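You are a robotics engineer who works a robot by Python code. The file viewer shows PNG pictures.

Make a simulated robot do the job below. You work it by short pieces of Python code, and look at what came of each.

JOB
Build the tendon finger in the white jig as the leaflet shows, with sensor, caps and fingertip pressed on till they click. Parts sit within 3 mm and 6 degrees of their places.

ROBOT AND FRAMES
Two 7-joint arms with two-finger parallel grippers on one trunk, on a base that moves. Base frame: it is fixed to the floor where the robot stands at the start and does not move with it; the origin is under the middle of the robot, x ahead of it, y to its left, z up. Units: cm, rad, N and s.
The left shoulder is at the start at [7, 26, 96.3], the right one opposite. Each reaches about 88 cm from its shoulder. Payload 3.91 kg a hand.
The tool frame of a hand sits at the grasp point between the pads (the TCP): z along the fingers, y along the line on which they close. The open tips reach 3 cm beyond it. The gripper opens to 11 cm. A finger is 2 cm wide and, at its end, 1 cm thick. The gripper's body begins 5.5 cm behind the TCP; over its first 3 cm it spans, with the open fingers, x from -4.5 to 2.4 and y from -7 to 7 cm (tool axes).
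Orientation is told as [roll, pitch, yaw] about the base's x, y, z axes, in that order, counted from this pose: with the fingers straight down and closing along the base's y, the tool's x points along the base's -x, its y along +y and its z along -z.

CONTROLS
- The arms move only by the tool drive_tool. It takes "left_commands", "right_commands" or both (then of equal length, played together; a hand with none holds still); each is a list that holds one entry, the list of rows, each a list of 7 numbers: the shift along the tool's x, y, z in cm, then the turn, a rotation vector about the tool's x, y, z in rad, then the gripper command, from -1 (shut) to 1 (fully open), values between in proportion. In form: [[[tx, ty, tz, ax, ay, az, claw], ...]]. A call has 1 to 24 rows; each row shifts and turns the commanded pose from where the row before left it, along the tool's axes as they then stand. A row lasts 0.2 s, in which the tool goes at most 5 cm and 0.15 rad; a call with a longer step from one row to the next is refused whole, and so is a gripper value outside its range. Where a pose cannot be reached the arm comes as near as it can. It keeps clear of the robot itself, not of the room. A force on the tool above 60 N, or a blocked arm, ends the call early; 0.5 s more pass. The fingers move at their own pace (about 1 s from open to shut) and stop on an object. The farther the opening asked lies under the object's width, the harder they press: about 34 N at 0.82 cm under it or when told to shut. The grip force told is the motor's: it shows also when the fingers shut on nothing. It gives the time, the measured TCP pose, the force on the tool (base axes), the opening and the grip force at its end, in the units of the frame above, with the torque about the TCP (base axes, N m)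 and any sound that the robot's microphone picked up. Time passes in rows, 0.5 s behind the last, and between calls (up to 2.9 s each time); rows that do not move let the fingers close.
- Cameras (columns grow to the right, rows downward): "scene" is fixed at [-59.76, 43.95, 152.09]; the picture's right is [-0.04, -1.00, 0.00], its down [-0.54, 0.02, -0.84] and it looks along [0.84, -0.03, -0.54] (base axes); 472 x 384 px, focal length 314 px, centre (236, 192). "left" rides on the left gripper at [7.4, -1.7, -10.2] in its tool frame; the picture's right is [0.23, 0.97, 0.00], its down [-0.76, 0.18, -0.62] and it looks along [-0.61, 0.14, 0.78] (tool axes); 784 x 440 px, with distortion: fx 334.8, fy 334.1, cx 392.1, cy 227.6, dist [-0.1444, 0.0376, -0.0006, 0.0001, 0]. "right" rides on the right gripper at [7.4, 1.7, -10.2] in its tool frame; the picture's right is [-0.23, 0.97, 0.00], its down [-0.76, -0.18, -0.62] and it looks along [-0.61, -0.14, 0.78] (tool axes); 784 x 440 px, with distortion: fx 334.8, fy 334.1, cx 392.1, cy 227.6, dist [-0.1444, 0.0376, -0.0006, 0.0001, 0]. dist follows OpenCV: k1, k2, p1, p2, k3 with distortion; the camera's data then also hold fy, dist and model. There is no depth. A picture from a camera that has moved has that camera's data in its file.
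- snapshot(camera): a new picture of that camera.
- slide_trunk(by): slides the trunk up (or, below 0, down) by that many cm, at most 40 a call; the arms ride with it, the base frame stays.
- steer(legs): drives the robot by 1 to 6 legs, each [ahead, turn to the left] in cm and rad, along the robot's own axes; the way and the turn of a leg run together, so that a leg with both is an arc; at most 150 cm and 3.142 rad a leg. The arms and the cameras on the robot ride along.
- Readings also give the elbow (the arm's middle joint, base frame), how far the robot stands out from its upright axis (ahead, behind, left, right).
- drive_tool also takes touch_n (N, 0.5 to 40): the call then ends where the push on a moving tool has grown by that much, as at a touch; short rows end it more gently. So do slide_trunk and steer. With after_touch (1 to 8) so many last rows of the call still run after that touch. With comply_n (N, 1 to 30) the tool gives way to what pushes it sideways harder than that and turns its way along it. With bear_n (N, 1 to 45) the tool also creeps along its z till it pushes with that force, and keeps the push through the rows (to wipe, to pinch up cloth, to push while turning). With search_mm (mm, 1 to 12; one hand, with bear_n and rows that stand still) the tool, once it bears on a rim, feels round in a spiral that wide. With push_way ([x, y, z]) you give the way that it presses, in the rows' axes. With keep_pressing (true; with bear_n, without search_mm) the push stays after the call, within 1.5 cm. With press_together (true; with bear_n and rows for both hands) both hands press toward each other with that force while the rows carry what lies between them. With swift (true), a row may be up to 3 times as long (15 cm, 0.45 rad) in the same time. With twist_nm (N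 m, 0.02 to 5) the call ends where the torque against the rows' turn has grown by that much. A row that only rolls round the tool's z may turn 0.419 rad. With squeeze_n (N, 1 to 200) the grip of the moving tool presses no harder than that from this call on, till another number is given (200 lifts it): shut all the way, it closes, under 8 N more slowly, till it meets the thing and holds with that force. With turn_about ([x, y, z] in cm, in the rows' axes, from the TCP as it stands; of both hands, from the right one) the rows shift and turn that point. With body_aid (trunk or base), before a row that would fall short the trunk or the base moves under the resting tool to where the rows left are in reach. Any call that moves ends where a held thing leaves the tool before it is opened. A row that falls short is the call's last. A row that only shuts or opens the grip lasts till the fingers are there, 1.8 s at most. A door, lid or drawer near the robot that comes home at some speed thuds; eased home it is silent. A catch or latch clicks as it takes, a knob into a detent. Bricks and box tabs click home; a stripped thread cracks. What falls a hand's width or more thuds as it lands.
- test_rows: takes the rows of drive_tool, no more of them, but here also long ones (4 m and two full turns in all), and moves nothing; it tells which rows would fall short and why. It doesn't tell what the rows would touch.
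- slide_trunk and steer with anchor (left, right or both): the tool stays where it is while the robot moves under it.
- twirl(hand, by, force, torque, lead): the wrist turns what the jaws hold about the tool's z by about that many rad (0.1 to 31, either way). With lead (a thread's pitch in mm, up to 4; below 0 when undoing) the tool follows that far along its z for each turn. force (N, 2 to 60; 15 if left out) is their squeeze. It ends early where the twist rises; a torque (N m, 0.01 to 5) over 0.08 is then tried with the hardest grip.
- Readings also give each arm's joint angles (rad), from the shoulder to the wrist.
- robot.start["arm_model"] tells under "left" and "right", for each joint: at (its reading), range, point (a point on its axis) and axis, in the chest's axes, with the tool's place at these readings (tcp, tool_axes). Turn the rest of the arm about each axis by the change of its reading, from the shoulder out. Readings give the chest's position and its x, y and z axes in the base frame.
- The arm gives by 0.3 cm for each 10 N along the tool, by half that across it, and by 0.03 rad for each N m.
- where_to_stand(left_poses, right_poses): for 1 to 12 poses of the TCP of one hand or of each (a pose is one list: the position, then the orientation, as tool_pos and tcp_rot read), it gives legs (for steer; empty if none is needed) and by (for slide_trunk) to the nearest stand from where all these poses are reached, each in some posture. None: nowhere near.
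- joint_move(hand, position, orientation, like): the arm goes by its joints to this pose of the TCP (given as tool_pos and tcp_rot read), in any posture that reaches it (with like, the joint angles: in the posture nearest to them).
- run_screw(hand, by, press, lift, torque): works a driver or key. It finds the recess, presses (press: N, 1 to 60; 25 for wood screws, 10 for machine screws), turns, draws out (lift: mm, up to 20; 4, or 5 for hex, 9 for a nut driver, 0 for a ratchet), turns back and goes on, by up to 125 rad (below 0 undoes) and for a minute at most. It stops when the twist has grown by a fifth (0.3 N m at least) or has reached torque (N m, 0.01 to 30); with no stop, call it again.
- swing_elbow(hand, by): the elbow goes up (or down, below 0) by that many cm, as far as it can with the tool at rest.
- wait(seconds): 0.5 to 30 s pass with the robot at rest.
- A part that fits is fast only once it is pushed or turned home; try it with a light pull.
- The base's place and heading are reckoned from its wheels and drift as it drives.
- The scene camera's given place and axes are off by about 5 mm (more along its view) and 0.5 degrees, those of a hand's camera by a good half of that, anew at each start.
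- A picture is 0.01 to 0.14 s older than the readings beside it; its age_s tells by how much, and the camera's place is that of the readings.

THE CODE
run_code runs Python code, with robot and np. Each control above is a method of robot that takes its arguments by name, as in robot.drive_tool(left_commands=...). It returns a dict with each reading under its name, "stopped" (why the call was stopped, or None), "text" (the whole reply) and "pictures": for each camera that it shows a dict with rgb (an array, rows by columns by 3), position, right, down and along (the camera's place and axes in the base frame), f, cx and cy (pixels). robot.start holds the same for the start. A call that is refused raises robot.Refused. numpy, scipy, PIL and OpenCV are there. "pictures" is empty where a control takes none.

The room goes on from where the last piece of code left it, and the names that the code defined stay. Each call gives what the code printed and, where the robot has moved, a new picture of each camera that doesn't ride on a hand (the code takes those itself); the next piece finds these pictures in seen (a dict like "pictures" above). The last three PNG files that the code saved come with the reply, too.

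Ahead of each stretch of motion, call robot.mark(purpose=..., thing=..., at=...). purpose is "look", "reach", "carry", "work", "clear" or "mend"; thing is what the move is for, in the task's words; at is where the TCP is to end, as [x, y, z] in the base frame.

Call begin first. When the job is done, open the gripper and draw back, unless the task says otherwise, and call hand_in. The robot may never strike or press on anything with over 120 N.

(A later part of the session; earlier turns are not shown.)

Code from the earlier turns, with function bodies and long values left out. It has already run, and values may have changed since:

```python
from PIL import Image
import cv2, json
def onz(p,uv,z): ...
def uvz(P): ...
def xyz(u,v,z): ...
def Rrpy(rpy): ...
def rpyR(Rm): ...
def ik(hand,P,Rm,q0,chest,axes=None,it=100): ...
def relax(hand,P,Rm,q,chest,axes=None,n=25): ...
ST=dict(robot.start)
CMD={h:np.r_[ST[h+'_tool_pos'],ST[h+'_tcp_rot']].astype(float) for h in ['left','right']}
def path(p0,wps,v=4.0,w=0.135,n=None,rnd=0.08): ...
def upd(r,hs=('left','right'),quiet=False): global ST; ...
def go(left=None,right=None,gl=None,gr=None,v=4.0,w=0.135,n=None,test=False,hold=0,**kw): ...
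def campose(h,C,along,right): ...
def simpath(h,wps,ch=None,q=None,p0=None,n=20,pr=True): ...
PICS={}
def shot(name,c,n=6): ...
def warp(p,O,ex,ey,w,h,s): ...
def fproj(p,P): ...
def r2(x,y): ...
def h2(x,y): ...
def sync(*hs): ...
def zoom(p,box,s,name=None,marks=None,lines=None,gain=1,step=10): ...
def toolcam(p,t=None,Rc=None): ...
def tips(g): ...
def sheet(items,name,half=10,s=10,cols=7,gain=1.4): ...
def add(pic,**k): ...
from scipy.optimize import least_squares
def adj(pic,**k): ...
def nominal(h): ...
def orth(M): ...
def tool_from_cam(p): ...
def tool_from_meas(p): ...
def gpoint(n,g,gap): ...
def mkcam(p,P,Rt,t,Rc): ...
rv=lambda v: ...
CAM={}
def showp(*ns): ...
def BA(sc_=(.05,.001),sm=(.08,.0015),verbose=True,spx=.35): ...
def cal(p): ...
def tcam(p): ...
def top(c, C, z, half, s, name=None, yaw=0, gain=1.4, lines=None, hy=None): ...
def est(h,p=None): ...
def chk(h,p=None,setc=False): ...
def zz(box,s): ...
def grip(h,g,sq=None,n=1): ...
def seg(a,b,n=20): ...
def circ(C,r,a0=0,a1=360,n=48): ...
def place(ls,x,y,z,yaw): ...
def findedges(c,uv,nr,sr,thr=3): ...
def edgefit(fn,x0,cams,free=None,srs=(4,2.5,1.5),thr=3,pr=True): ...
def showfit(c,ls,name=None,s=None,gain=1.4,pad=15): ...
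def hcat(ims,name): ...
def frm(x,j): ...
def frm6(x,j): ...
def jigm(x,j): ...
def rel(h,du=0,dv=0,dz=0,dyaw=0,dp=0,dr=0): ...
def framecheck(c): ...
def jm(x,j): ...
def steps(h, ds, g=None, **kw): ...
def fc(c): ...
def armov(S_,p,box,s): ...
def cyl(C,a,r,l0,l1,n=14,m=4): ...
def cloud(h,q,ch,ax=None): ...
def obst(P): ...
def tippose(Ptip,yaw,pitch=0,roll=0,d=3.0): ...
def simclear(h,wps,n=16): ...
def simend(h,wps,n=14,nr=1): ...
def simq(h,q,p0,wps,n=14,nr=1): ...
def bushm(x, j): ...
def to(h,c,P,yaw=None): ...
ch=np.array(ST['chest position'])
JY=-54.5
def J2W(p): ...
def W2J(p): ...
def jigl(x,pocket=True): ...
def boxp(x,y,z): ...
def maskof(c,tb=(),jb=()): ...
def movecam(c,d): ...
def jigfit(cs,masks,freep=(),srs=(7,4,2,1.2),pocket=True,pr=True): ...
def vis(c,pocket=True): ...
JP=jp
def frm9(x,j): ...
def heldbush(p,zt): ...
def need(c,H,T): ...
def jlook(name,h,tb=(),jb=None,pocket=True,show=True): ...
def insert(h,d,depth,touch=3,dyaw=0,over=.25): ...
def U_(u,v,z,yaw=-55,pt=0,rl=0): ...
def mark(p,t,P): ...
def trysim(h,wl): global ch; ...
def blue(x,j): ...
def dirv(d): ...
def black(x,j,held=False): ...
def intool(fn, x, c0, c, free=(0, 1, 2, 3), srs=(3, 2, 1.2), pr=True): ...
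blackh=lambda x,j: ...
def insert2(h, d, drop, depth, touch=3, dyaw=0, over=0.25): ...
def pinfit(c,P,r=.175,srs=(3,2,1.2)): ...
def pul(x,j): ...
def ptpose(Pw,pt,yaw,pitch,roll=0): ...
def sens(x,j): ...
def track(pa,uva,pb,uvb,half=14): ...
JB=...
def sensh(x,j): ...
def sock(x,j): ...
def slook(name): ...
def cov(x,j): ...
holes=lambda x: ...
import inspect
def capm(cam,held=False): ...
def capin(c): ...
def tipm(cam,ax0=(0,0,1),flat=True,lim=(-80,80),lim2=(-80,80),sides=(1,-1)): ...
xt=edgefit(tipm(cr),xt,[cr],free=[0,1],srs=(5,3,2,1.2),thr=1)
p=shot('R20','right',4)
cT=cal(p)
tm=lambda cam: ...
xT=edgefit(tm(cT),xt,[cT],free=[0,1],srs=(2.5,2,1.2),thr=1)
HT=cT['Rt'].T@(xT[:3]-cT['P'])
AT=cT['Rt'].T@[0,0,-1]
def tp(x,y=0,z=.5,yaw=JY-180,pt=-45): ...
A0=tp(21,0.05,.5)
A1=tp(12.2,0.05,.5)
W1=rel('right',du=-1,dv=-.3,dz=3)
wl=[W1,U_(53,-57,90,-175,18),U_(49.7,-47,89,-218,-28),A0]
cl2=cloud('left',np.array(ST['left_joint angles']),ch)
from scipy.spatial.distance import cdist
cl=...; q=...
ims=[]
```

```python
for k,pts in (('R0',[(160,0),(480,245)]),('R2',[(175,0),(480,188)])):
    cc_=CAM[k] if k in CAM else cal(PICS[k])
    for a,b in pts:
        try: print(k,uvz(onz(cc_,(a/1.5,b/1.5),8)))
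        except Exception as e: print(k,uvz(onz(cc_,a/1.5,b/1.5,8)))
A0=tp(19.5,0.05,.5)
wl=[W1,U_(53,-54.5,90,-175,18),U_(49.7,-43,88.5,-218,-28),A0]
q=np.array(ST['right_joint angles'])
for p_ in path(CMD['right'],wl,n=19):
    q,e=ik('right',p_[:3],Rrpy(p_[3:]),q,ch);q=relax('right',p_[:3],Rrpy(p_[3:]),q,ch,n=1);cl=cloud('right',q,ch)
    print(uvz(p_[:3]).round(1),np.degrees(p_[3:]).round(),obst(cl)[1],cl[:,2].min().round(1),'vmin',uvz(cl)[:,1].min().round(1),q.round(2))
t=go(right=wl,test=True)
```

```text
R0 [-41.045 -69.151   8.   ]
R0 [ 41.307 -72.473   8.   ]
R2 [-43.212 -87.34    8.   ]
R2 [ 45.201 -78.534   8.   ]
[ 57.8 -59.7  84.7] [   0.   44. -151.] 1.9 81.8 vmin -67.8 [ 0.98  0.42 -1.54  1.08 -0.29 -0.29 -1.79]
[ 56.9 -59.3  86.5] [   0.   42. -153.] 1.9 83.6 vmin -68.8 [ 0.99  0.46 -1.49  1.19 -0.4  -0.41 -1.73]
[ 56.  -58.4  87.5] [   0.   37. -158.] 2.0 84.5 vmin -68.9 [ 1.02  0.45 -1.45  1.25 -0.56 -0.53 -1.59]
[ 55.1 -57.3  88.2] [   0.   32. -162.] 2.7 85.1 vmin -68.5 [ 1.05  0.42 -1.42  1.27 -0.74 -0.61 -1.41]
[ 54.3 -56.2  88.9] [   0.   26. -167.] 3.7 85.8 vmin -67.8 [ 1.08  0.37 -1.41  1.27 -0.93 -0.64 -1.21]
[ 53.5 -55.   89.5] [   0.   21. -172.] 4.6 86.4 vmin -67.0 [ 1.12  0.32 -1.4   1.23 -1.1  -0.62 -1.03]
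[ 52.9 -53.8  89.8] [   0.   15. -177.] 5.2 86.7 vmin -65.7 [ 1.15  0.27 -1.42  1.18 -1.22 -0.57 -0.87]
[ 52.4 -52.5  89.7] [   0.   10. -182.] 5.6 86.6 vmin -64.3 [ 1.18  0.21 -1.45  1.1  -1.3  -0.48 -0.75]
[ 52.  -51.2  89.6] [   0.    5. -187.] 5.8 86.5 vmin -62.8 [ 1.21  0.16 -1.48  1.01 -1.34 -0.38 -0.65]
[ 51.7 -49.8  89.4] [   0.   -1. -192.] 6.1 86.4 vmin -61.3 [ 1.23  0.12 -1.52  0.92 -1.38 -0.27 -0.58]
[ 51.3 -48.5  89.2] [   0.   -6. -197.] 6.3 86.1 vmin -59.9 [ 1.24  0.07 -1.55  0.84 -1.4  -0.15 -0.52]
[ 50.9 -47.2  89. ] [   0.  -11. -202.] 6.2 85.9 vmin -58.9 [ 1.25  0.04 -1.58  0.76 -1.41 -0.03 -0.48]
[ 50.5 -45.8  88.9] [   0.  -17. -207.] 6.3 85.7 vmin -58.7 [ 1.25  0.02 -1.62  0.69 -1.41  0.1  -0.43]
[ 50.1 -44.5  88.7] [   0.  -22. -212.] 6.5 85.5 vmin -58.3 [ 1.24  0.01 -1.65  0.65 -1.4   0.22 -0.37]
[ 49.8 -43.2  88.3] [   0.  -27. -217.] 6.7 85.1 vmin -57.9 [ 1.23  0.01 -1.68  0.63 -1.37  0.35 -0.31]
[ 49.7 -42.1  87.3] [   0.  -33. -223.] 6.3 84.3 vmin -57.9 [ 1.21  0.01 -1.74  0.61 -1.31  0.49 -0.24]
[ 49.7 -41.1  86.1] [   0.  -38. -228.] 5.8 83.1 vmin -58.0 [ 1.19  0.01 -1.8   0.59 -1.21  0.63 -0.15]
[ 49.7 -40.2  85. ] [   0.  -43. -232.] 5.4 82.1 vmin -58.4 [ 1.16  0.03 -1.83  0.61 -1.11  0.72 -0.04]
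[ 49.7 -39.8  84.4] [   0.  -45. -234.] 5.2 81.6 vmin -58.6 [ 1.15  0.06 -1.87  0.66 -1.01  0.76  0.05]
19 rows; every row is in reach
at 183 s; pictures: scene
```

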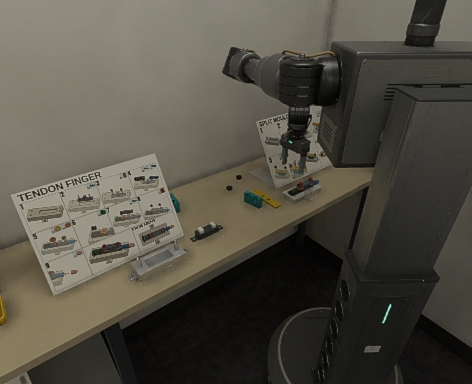

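```python
mark('carry','fingertip',tp(12.4,0.05,.5))
r=go(right=wl)
p=shot('R21','right',4);cr=cal(p)
print(W2J(cr['P']+cr['Rt']@HT),np.degrees(rpyR(cr['Rt'])))
zoom(cr,(0,0,784,440),1.5,'b.png',step=50)
zoom(cr,(290,140,480,290),6,'a.png',marks=fproj(cr,[J2W([13.4,.05,.5]),J2W([12.37,.05,.5])]),gain=1.3);
```

```text
t 187.6 stopped: None {"right joints allow a turn about the tool's z of": [3.142, -3.84]} chest [12.26, -0.17, 133.89]
  right pos [63.56 -4.36 84.44] uvz [ 49.565 -40.028  84.44 ] rpy [   0.8   -44.81 -234.24] err [ 0.065 -0.288  0.028  0.014  0.003  0.005] 
    F [0.2, 1.5, -0.5] T [-0.04, -0.04, 0.01] gap 1.66 gf 34.1 q [1.119, -0.065, -1.873, 0.367, -1.18, 0.843, -0.169]
[19.741 -0.109  0.43 ] [  0.744 -44.727 125.686]
at 188 s; pictures: scene, b.png, a.png
```

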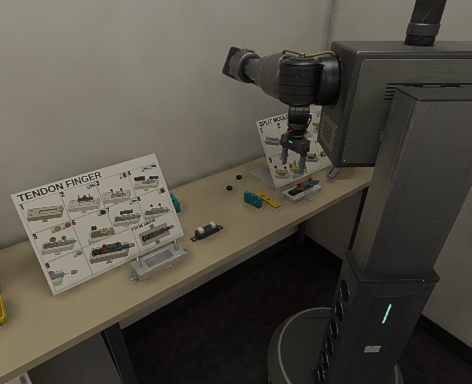

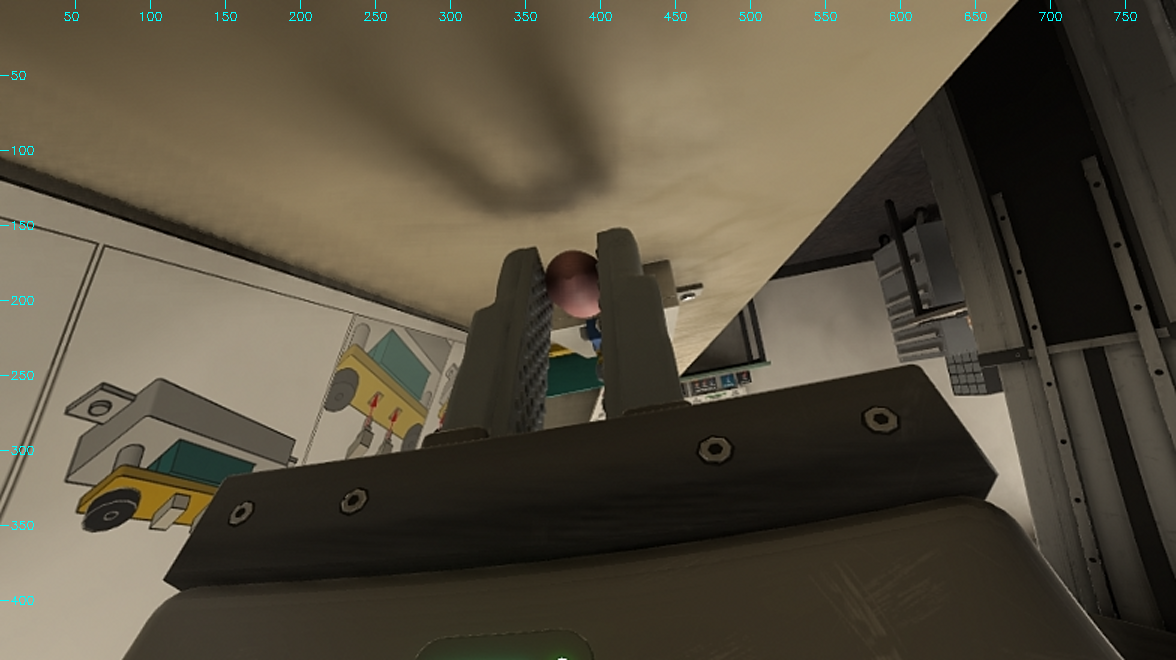

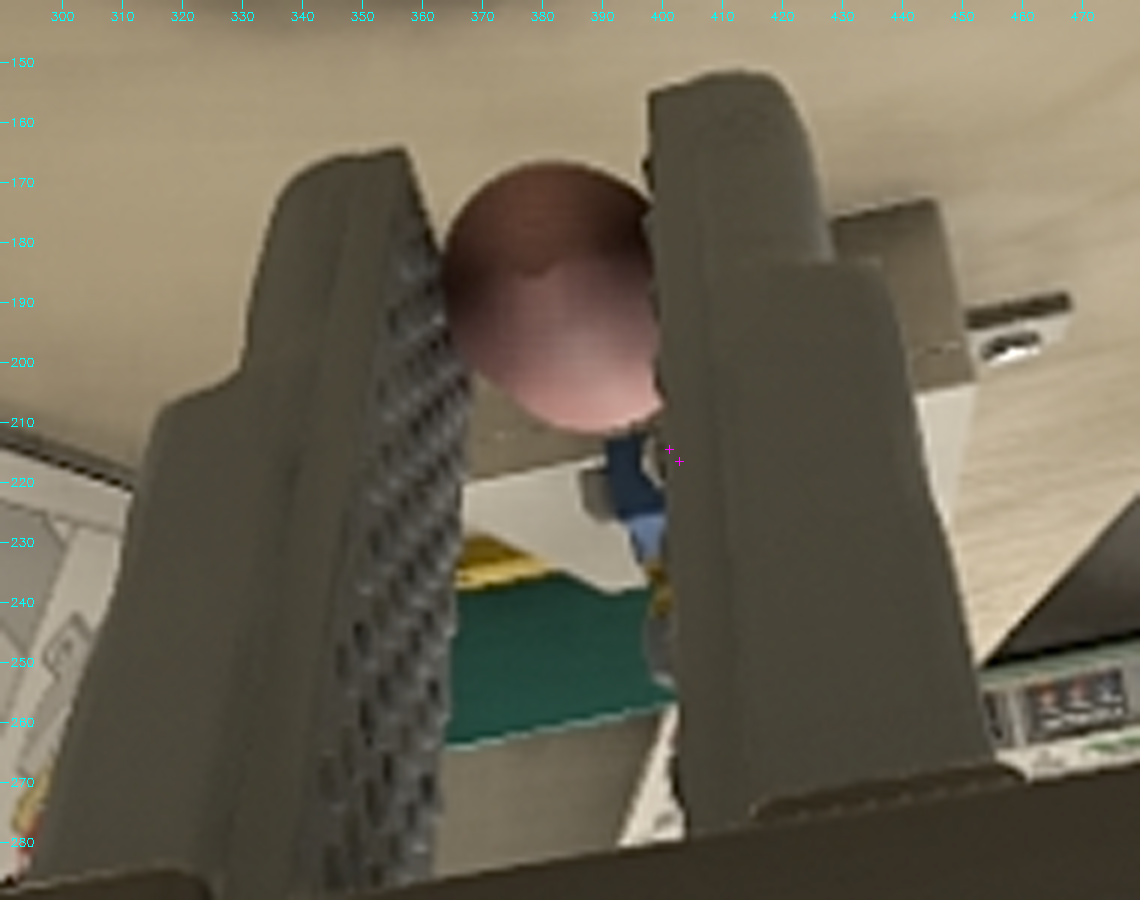

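```python
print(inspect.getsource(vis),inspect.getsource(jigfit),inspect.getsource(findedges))
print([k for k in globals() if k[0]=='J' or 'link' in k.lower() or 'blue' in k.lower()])
p=shot('R21','right',12);cr=cal(p)
zoom(cr,(375,195,415,245),22,'a.png',gain=1.8,step=5);
```

```text
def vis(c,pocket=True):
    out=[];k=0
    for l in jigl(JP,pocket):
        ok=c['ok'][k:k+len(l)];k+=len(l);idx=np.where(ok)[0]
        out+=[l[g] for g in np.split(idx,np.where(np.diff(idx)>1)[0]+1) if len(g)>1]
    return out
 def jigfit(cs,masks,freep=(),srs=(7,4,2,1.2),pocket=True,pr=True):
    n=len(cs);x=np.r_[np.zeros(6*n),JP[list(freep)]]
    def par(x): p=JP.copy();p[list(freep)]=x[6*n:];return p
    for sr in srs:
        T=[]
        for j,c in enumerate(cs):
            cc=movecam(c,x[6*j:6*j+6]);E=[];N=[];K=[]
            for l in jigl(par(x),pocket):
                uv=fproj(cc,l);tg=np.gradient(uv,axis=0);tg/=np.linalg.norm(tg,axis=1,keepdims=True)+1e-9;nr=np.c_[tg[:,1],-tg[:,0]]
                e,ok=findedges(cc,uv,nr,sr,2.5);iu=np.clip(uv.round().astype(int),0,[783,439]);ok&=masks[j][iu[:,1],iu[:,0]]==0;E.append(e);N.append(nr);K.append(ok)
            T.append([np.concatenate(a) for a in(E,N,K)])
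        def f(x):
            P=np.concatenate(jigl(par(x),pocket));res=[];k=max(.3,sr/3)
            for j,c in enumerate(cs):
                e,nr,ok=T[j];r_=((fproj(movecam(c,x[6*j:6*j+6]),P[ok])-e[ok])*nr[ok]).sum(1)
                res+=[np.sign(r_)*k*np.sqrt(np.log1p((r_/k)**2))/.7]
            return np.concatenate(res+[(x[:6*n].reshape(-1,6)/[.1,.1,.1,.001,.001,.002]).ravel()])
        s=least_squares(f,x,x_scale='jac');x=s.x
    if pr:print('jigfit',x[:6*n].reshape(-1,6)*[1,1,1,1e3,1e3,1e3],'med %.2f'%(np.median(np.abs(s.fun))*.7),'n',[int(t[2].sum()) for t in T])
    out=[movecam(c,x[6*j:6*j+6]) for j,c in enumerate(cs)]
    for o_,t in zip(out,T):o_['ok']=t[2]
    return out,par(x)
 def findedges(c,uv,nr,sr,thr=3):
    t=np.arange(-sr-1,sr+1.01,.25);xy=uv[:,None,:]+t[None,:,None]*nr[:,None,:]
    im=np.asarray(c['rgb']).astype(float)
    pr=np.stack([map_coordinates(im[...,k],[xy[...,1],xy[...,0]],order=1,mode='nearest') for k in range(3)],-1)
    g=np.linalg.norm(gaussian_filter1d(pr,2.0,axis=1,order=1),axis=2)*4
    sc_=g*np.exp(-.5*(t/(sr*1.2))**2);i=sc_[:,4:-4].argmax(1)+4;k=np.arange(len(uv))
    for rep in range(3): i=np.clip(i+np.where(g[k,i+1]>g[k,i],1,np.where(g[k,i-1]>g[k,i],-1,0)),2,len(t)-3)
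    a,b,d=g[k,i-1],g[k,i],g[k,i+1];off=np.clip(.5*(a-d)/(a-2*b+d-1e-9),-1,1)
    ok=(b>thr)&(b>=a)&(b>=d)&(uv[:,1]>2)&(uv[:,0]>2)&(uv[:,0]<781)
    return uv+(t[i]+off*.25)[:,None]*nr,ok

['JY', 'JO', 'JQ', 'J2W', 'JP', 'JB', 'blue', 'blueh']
at 188 s; pictures: a.png
```

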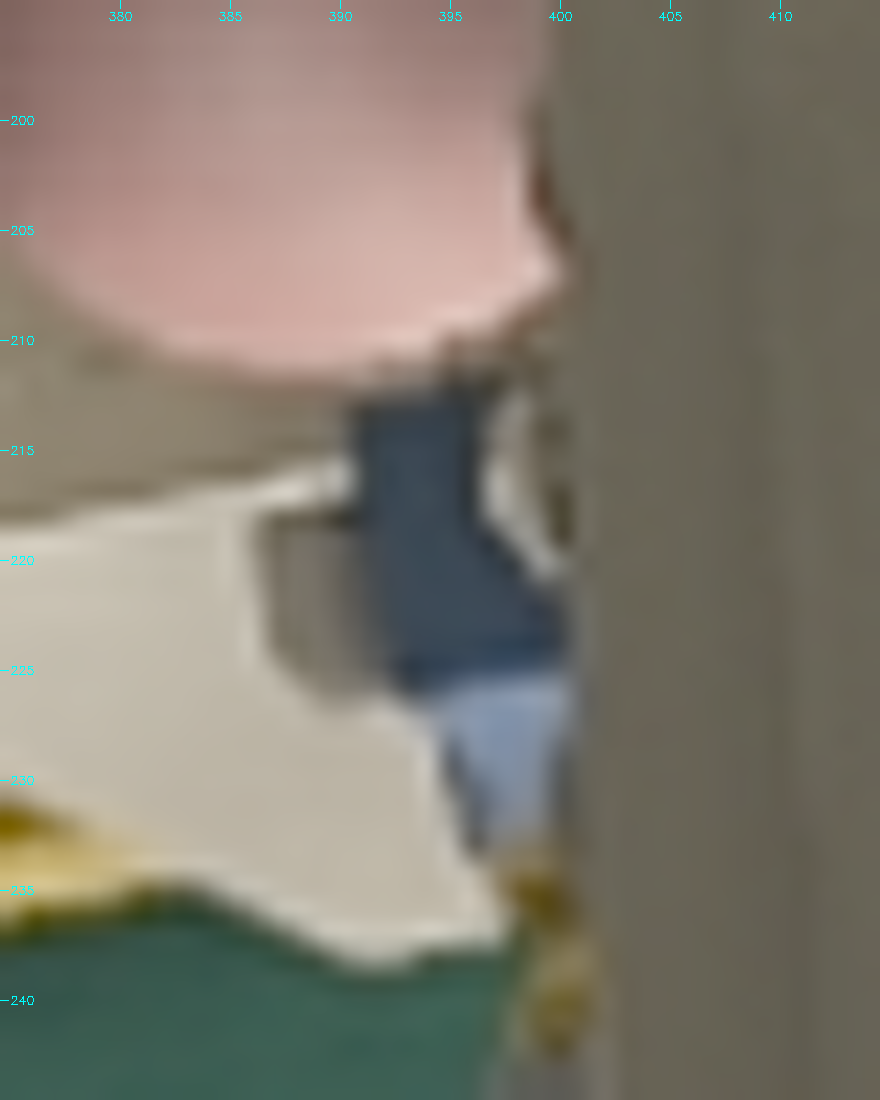

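```python
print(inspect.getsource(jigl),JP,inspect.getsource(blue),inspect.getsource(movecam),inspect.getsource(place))
ims=[zoom(PICS[k],(290,40,490,260),3,None,gain=1.3,step=20) for k in ['R10','R11','R12','R13']]
Image.fromarray(np.vstack([np.hstack(ims[:2]),np.hstack(ims[2:])])).save('a.png')
ims=[cv2.resize(np.asarray(PICS[k]['rgb']).astype(np.uint8)[:330],None,fx=.7,fy=.7,interpolation=cv2.INTER_AREA) for k in ['R3','R4','R5','R6','R7','R9']]
Image.fromarray(np.vstack([np.hstack(ims[i:i+2]) for i in (0,2,4)])).save('b.png')
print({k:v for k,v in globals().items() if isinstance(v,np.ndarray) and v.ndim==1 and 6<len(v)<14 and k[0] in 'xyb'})
```

```text
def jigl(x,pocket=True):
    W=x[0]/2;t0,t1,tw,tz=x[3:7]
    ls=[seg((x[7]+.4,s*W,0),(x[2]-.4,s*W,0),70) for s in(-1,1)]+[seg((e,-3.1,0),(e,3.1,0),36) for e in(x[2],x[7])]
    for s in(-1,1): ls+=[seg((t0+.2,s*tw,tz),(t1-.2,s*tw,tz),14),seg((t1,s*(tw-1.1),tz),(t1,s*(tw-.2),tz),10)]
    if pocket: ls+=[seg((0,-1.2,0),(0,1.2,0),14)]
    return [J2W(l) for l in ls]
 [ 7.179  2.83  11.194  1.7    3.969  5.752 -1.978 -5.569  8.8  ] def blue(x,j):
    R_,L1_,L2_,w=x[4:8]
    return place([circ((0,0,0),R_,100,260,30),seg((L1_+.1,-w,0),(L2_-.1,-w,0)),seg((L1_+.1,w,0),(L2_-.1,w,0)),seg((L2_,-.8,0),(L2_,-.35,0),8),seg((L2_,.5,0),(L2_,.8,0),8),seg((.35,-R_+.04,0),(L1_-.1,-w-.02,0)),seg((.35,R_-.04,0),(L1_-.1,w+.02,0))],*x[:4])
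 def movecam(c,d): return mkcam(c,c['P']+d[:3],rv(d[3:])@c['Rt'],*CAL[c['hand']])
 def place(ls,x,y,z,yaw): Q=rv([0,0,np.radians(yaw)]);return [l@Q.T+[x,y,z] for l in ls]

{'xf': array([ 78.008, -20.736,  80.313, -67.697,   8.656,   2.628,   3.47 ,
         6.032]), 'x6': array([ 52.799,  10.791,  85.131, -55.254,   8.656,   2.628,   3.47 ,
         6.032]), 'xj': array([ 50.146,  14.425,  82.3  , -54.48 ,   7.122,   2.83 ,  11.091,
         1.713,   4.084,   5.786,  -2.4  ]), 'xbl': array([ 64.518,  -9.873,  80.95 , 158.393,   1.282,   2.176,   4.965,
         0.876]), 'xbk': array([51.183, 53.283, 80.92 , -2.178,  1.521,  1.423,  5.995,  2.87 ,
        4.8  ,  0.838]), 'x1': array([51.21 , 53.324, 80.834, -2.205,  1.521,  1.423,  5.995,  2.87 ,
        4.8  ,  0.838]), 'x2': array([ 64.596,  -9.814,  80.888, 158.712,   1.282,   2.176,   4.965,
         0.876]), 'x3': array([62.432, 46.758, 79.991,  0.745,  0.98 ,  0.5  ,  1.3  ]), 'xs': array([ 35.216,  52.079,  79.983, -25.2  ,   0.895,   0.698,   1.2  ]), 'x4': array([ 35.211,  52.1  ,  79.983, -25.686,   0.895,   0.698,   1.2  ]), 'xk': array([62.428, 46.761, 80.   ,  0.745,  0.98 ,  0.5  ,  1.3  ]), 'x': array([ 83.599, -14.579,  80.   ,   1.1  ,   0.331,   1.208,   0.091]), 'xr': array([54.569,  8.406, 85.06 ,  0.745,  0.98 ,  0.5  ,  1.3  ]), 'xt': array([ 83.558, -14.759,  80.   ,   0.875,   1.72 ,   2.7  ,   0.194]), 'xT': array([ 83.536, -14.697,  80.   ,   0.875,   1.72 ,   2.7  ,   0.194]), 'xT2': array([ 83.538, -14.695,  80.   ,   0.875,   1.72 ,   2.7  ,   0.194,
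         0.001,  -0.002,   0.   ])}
at 188 s; pictures: a.png, b.png
```

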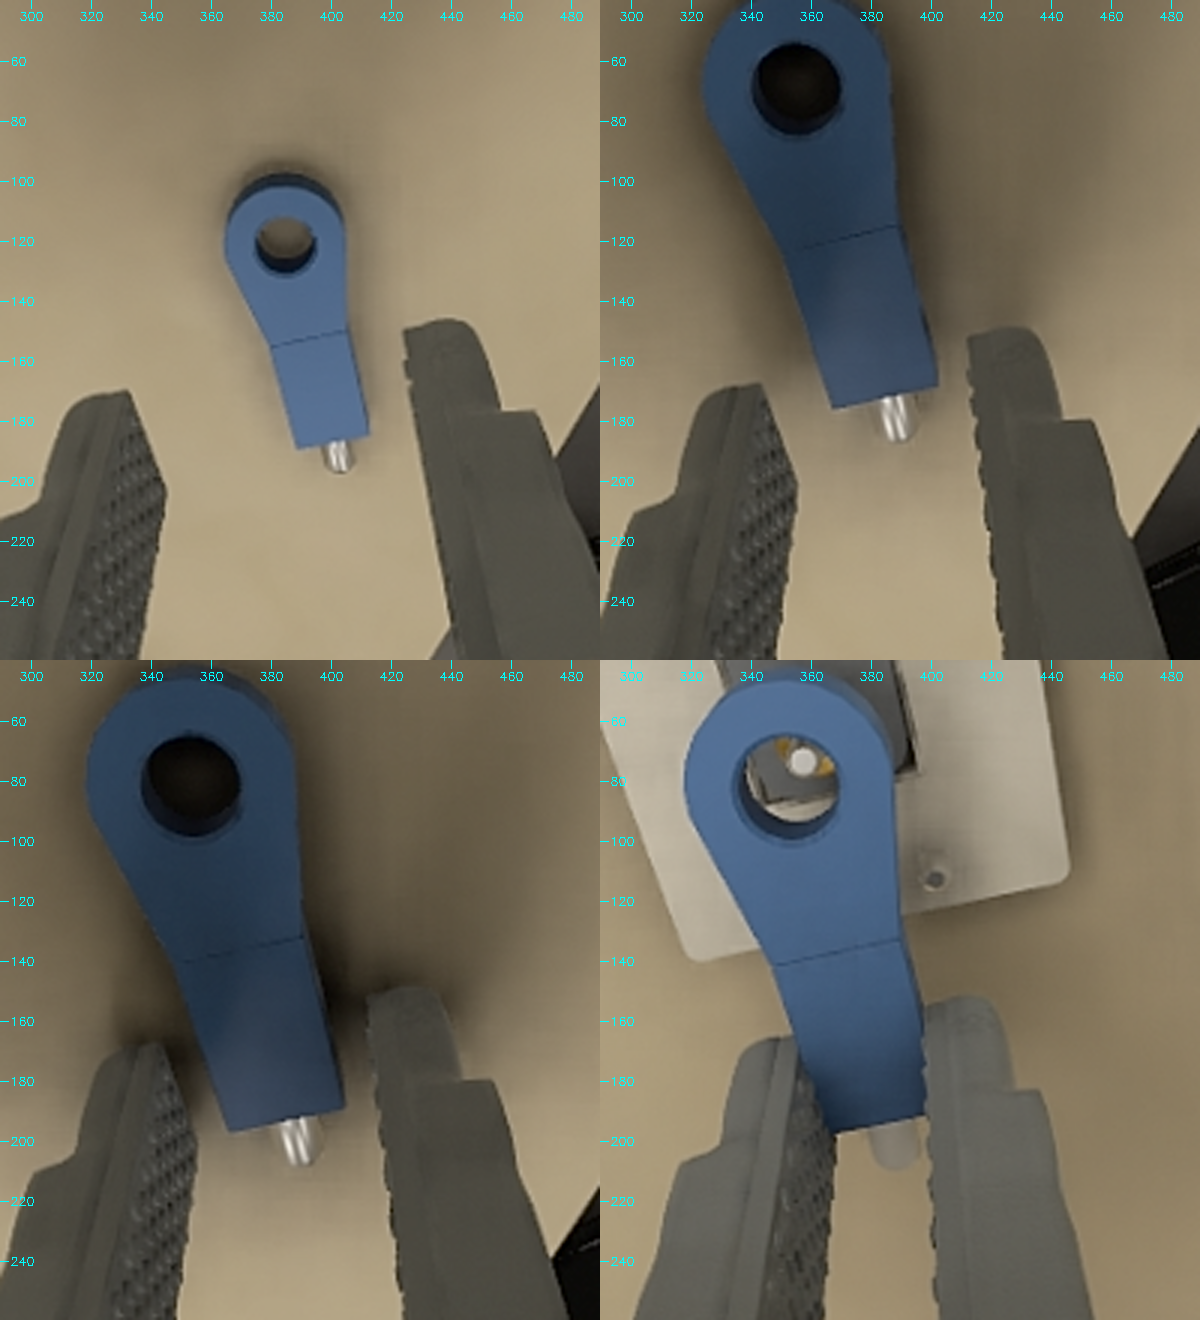

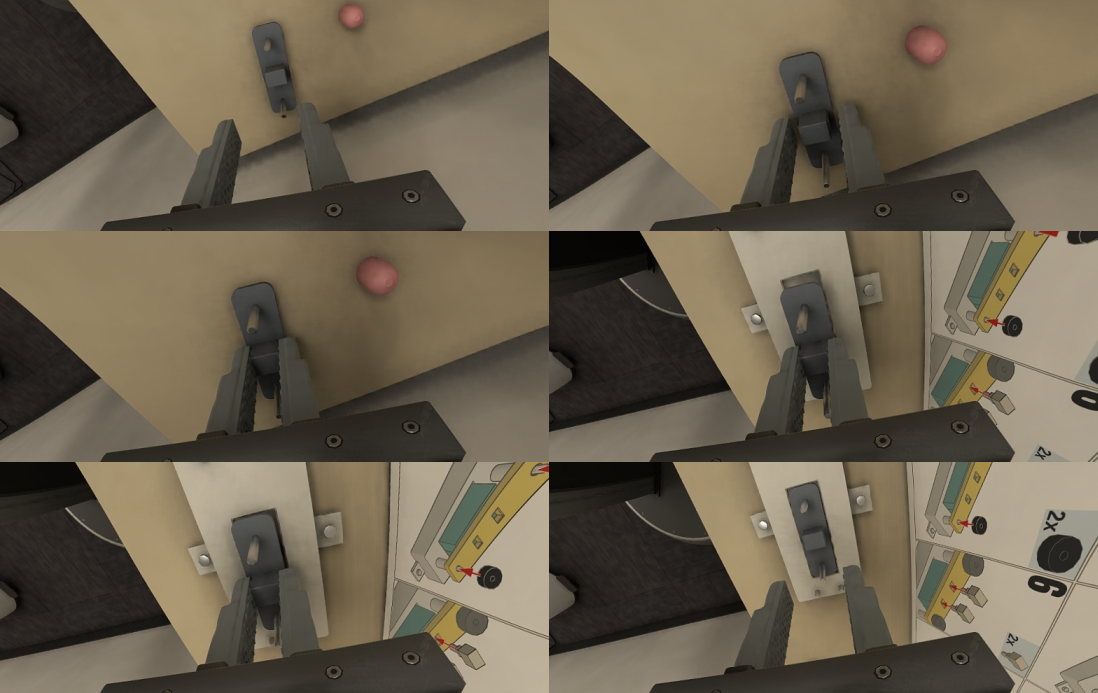

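```python
MK=np.zeros((440,784),np.uint8)
for poly in ([(395,148),(422,148),(431,180),(441,181),(447,215),(458,264),(470,268),(784,200),(784,440),(0,440),(0,330),(290,285),(313,205),(333,165),(360,161),(366,180),(371,202),(368,240),(365,285),(401,279),(398.5,215),(396,175)],):
    cv2.fillPoly(MK,[np.array(poly).round().astype(np.int32)],1)
cv2.fillConvexPoly(MK,cv2.convexHull(np.concatenate([fproj(cT,l) for l in tipm(cT)(xT+[0,0,0,.07,0,0,0],0)]).round().astype(np.int32)),1)
def mfit(c,fn,x0,sig,srs=(4,2.5,1.3),thr=2.5,mk=None):
    mk=MK if mk is None else mk
    x0=np.array(x0,float);x=x0.copy()
    for sr in srs:
        cc_,ls=fn(c,x);E=[];N=[];K=[]
        for l in ls:
            uv=fproj(cc_,l);tg=np.gradient(uv,axis=0);tg/=np.linalg.norm(tg,axis=1,keepdims=True)+1e-9;nr=np.c_[tg[:,1],-tg[:,0]]
            e,ok=findedges(cc_,uv,nr,sr,thr);iu=np.clip(uv.round().astype(int),0,[783,439]);ok&=mk[iu[:,1],iu[:,0]]==0;E.append(e);N.append(nr);K.append(ok)
        e,nr,ok=[np.concatenate(a) for a in(E,N,K)]
        def f(x):
            cc_,ls=fn(c,x);r_=((fproj(cc_,np.concatenate(ls)[ok])-e[ok])*nr[ok]).sum(1);k=max(.3,sr/3)
            return np.r_[np.sign(r_)*k*np.sqrt(np.log1p((r_/k)**2))/.7,(x-x0)/sig]
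        s=least_squares(f,x,x_scale=np.array(sig));x=s.x
    cc_,ls=fn(c,x);print('mfit',x,'med %.2f'%(np.median(np.abs(s.fun))*.7),[int(k.sum()) for k in K])
    return x,cc_,[fproj(cc_,l[k]) for l,k in zip(ls,K) if k.sum()>1]
W_=JP[0]/2;e_=JP[2];t0,t1,tw,tz=JP[3:7]
JE=[J2W(l) for l in [seg((e_,1.2,0),(e_,3.1,0),20),seg((e_,-3.1,0),(e_,-1.8,0),14),seg((e_,-3.1,-2.33),(e_,-1,-2.33),16),seg((e_,-1,-2.33),(e_,3.1,-2.33),30),seg((10.5,-W_,0),(-3,-W_,0),30),seg((t1,-tw+1.2,tz),(t1,-tw+.2,tz),10),seg((t0+.3,-tw,tz),(t1-.3,-tw,tz),6),seg((t1,-tw+1.2,-2.33),(t1,-tw+.2,-2.33),10),seg((5,W_,0),(-4.5,W_,0),20)]]
def jend(c,x): return movecam(c,x),JE
def ycirc(C,r,a0,a1,n=12): a=np.radians(np.linspace(a0,a1,n));return np.array(C)+r*np.c_[0*a,np.cos(a),np.sin(a)]
XE=12.42
def lend(c,x):
    y_,zt=x
    return c,[J2W(l) for l in [seg((XE,y_+.876,zt-.85),(XE,y_+.876,zt-.12),12),seg((XE,y_+.72,zt),(XE,y_-.7,zt),20)]]
def stubf(c,x): return c,[J2W(ycirc((XE,x[0],x[1]),x[2],55,120)),J2W(seg((XE+.1,x[0]+x[2]*.82,x[1]+x[2]*.57),(XE+.7,x[0]+x[2]*.82,x[1]+x[2]*.57),4)),J2W(ycirc((XE+.8,x[0],x[1]),x[2],-30,30))]
def rlook(c,y0=(.05,.97)):
    x,c2,l1=mfit(c,jend,np.zeros(6),[.15,.15,.15,.003,.003,.003])
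    xl,_,l2=mfit(c2,lend,y0,[.3,.3],srs=(2,1.3))
    print('tip face in jig',W2J(c2['P']+c2['Rt']@HT),'axis',W2J(c2['Rt']@AT)-W2J(np.zeros(3)),'link y,ztop',xl)
    return c2,xl,l1+l2
c2,xl,ls=rlook(cr)
xs_,_,l3=mfit(c2,stubf,[xl[0],xl[1]-.475,.36],[.1,.1,.015],srs=(1.5,1.2))
zoom(c2,(350,160,480,250),9,'a.png',lines=ls+l3,gain=1.5)
zoom(c2,(375,195,415,245),18,'b.png',lines=ls+l3,gain=1.8,step=5);
cc=dict(cT);cc['rgb']=cr['rgb'];y_=edgefit(tm(cT),np.r_[xT,0,0,0],[cc],free=[0,1,7,8],srs=(2,1.2),thr=1);print(cT['Rt'].T@(y_[:3]-cT['P']),HT)
```

```text
mfit [-0.034  0.096 -0.068 -0.001  0.002 -0.001] med 0.13 [14, 1, 5, 0, 23, 10, 6, 10, 20]
mfit [0.126 1.012] med 0.19 [12, 4]
tip face in jig [19.643 -0.084  0.362] axis [-1.    -0.01  -0.009] link y,ztop [0.126 1.012]
mfit [0.07  0.533 0.359] med 0.09 [0, 0, 11]
fit [ 83.54  -14.694  80.      0.875   1.72    2.7     0.194   0.002  -0.004
   0.   ] med 0.16 n 73
[-1.195  0.017  3.439] [-1.198  0.018  3.435]
at 188 s; pictures: a.png, b.png
```

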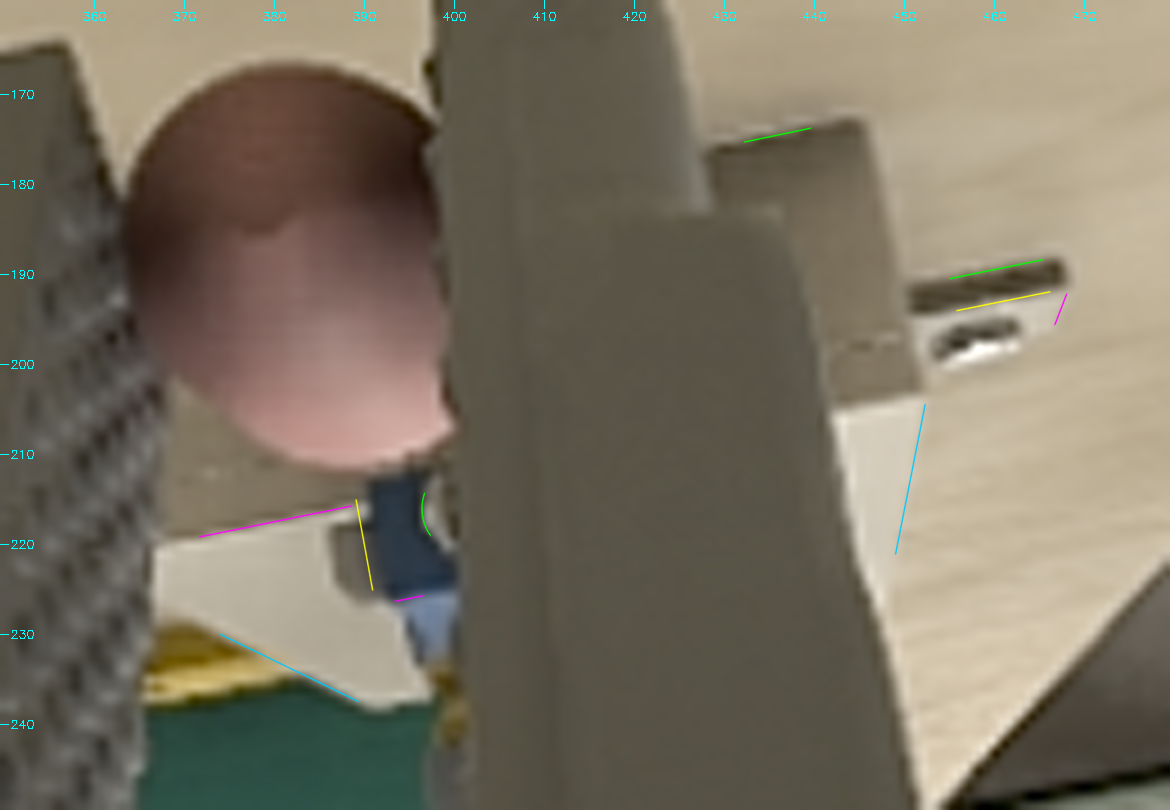

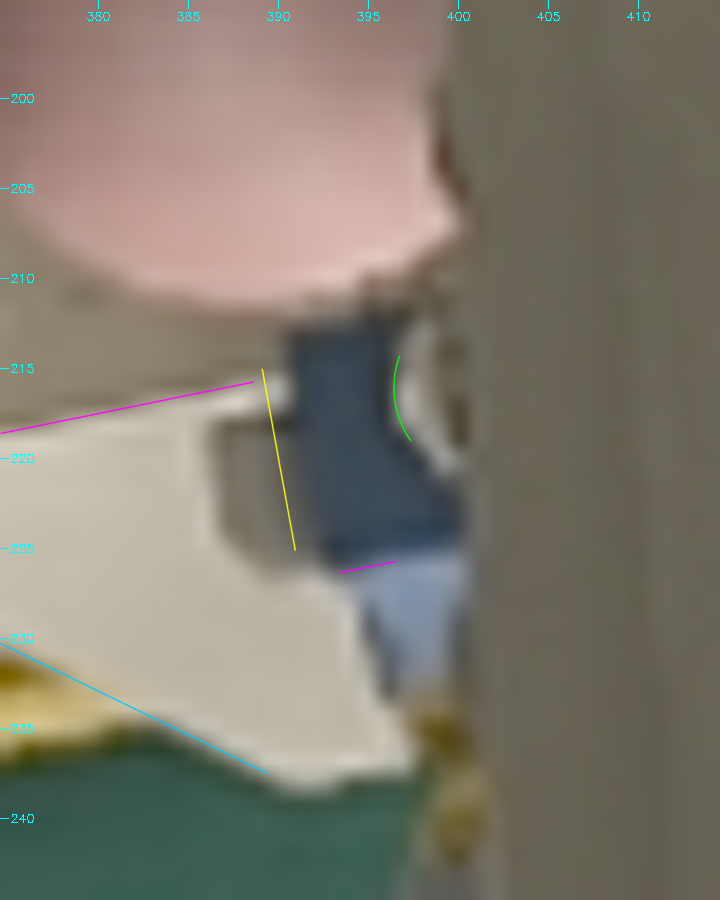

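```python
cL=cal(PICS['L62']);(cL,),_=jigfit([cL],[maskof(cL,[],JB)],pocket=False)
def ltop(x,j): return [J2W(l) for l in [seg((x[0]-1.2,x[1]+s*.876,1),(x[0]-.1,x[1]+s*.876,1),8) for s in(-1,1)]+[seg((x[0],x[1]+a,1),(x[0],x[1]+b,1),5) for a,b in((-.8,-.5),(.4,.8))]]
edgefit(ltop,[12.42,.05],[cL],srs=(2,1.2))
SY,SZ=.06,.53
cur=c2['P']+c2['Rt']@HT
P1=CMD['right'].copy();tipc=P1[:3]+Rrpy(P1[3:])@HT+J2W([14.05,SY,SZ])-cur
P1[3]-=np.radians(.6);P1[4]-=np.radians(.4);P1[5]-=np.radians(.15);P1[:3]=tipc-Rrpy(P1[3:])@HT
print('axis change',W2J(Rrpy(P1[3:])@AT)-W2J(Rrpy(CMD['right'][3:])@AT))
r=go(right=[P1],n=6)
p=shot('R22','right',10);cr=cal(p)
x,c2,l1=mfit(cr,jend,np.zeros(6),[.15,.15,.15,.003,.003,.003])
print('tip face in jig',W2J(c2['P']+c2['Rt']@HT),'axis',W2J(c2['Rt']@AT)-W2J(np.zeros(3)))
zoom(c2,(280,130,500,290),5,'a.png',lines=l1,gain=1.5)
p=shot('L63','left',6);zoom(p,(300,220,400,295),10,'b.png',gain=1.3);
```

```text
jigfit [[ 0.062 -0.026 -0.003 -0.019 -0.018  0.277]] med 0.12 n [207]
fit [12.437  0.046] med 0.14 n 26
axis change [0.    0.01  0.007]
t 189.3 stopped: None {"right joints allow a turn about the tool's z of": [3.665, -3.84]} chest [12.26, -0.18, 133.88]
  right pos [60.32  0.47 84.48] uvz [ 49.681 -34.213  84.48 ] rpy [  -0.23  -45.44 -234.29] err [-0.014 -0.06  -0.077  0.006 -0.001  0.006] 
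    F [-0.5, 0.3, -0.6] T [0.02, -0.01, 0.01] gap 1.66 gf 34.2 q [1.021, 0.016, -1.442, 0.628, -1.262, 0.387, -0.127]
mfit [-0.087  0.041 -0.109 -0.     0.001 -0.   ] med 0.14 [0, 5, 9, 15, 30, 10, 6, 10, 14]
tip face in jig [13.848  0.092  0.512] axis [-1.     0.001  0.005]
at 189 s; pictures: scene, a.png, b.png
```

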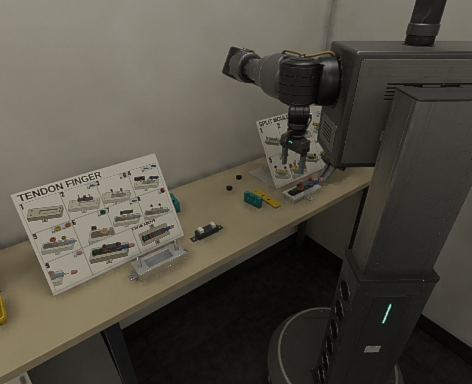

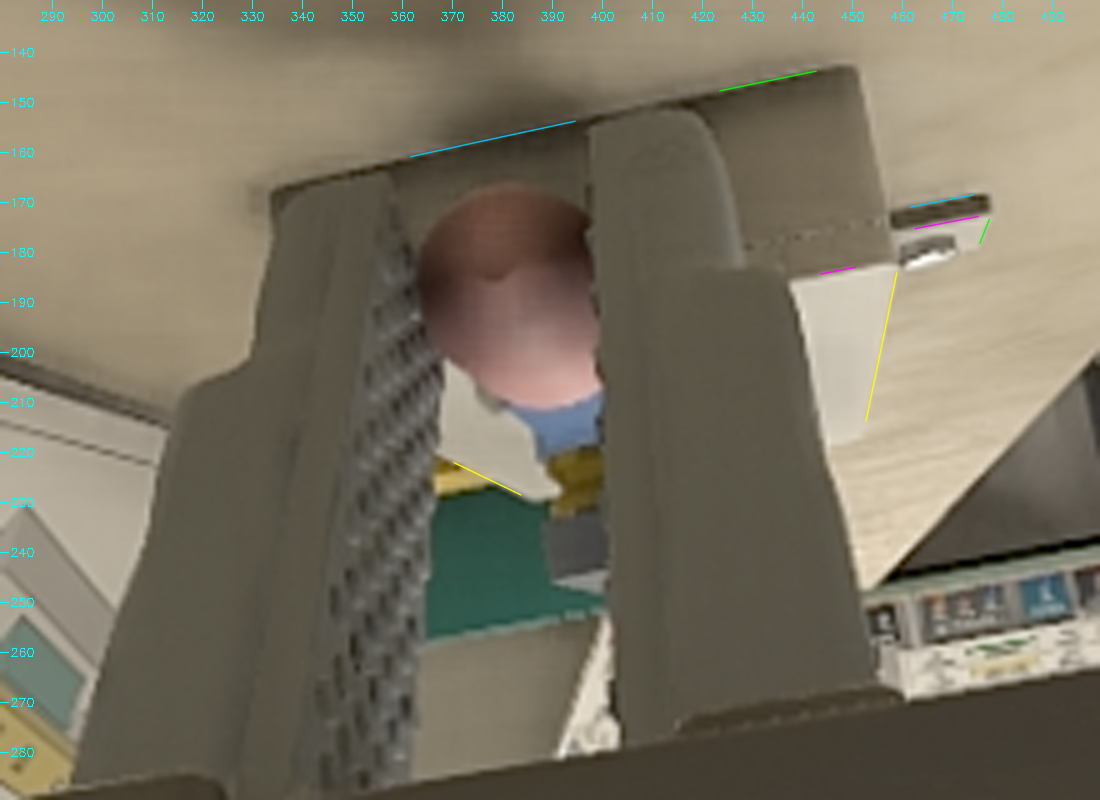

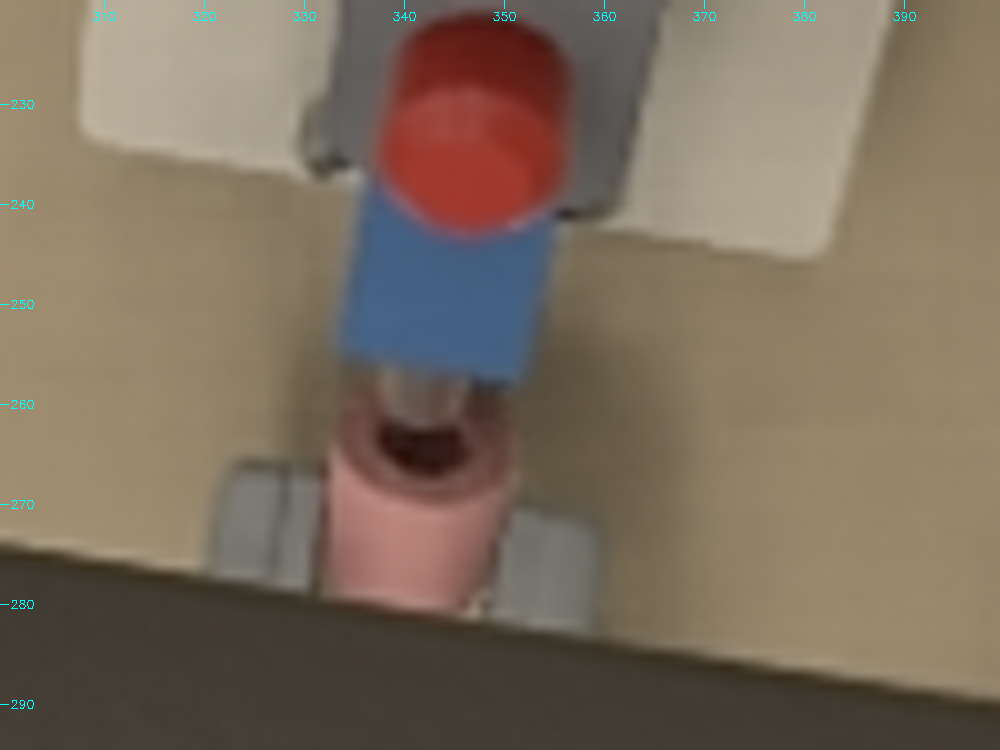

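```python
ex=uvz(J2W([-1,0,0])-J2W([0,0,0]))
def rl(name,lname=None):
    p=shot(name,'right',8);cr=cal(p)
    x,c2,l1=mfit(cr,jend,np.zeros(6),[.15,.15,.15,.003,.003,.003])
    print('tip face in jig',W2J(c2['P']+c2['Rt']@HT),'axis',W2J(c2['Rt']@AT)-W2J(np.zeros(3)))
    cc=dict(cT);cc['rgb']=cr['rgb'];y_=edgefit(tm(cT),np.r_[xT,0,0,0],[cc],free=[0,1,7,8],srs=(2,1.2),thr=1)
    zoom(c2,(280,120,500,280),4,'a.png',lines=l1,gain=1.5)
    if lname: p=shot(lname,'left',6);zoom(p,(300,200,400,295),9,'b.png',gain=1.3)
    return c2
mark('work','fingertip',tp(12.4,0.05,.53))
ds=[tuple(ex*.2+[-.02,0,.01])]+[tuple(ex*a) for a in (.15,.15,.2,.25,.2,.15,.15,.15,.15)]
r=steps('right',ds,touch_n=5)
c2=rl('R23','L64')
```

```text
t 191.7 stopped: stopped in row 10 (right hand): the force on the tool changed by as much as was asked; the commanded pose now lies on the row's line, as far along as the tool got {"right joints allow a turn about the tool's z of": [3.316, -3.84], 'stopped in row 10 (right hand)': "the force on the tool changed by as much as was asked; the commanded pose now lies on the row's line, as far along as the tool got"} chest [12.25, -0.16, 133.88]
  right pos [59.59  1.4  84.59] uvz [ 49.616 -33.033  84.59 ] rpy [  -0.23  -45.44 -234.29] err [ 0.288 -0.543  0.023  0.006 -0.001  0.006] 
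    F [0.0, -0.7, 1.2] T [-0.04, 0.0, -0.02] gap 1.66 gf 34.4 q [1.004, 0.024, -1.41, 0.682, -1.257, 0.342, -0.096]
mfit [-0.092  0.058 -0.152  0.     0.001  0.   ] med 0.13 [0, 7, 16, 30, 30, 10, 6, 10, 11]
tip face in jig [12.666  0.021  0.526] axis [-1.     0.     0.004]
fit [ 83.546 -14.684  80.      0.875   1.72    2.7     0.194   0.006  -0.001
   0.   ] med 0.21 n 74
at 192 s; pictures: scene, a.png, b.png
```

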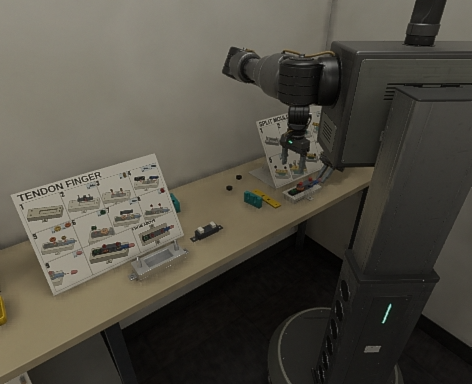

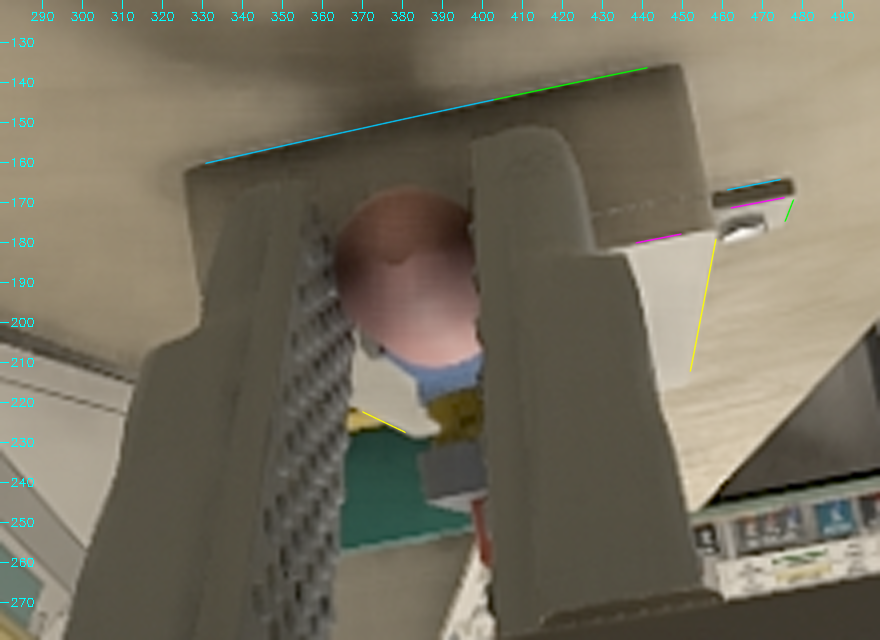

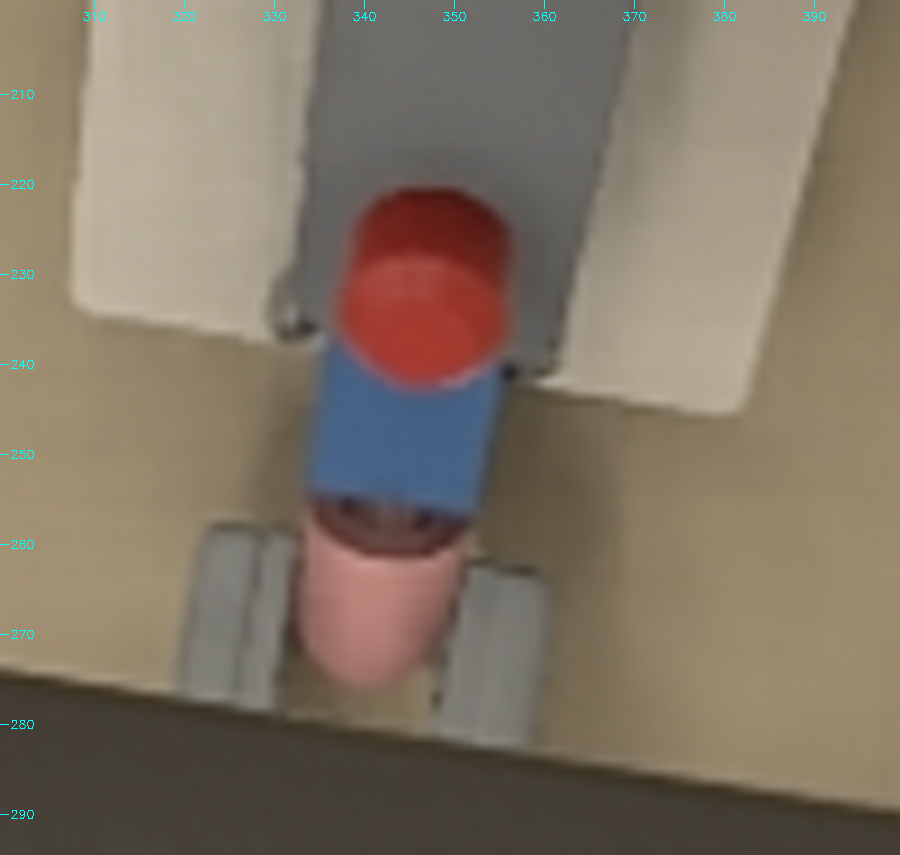

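```python
ds=[tuple(ex*.12)]*2+[tuple(ex*.12+[0,0,-.012])]*9
r=steps('right',ds,touch_n=18)
print(r.get('heard'))
c2=rl('R24','L65')
```

```text
t 194.3 stopped: None {"right joints allow a turn about the tool's z of": [3.316, -4.014], 'heard': 'snap'} chest [12.42, -0.34, 134.04]
  right pos [59.23  1.89 84.53] uvz [ 49.602 -32.425  84.53 ] rpy [  -0.17  -45.09 -234.41] err [ 0.391 -0.593  0.076  0.007  0.005  0.004] 
    F [7.1, -10.3, 1.6] T [-0.13, -0.06, 0.01] gap 1.66 gf 34.1 q [0.99, 0.03, -1.389, 0.724, -1.25, 0.302, -0.065]
snap
mfit [-0.108  0.078 -0.089  0.001  0.001 -0.   ] med 0.12 [0, 9, 16, 30, 30, 10, 6, 10, 11]
tip face in jig [12.117  0.053  0.489] axis [-1.     0.004 -0.001]
fit [ 83.539 -14.658  80.      0.875   1.72    2.7     0.194   0.017   0.009
   0.   ] med 0.15 n 74
at 194 s; pictures: scene, a.png, b.png
```

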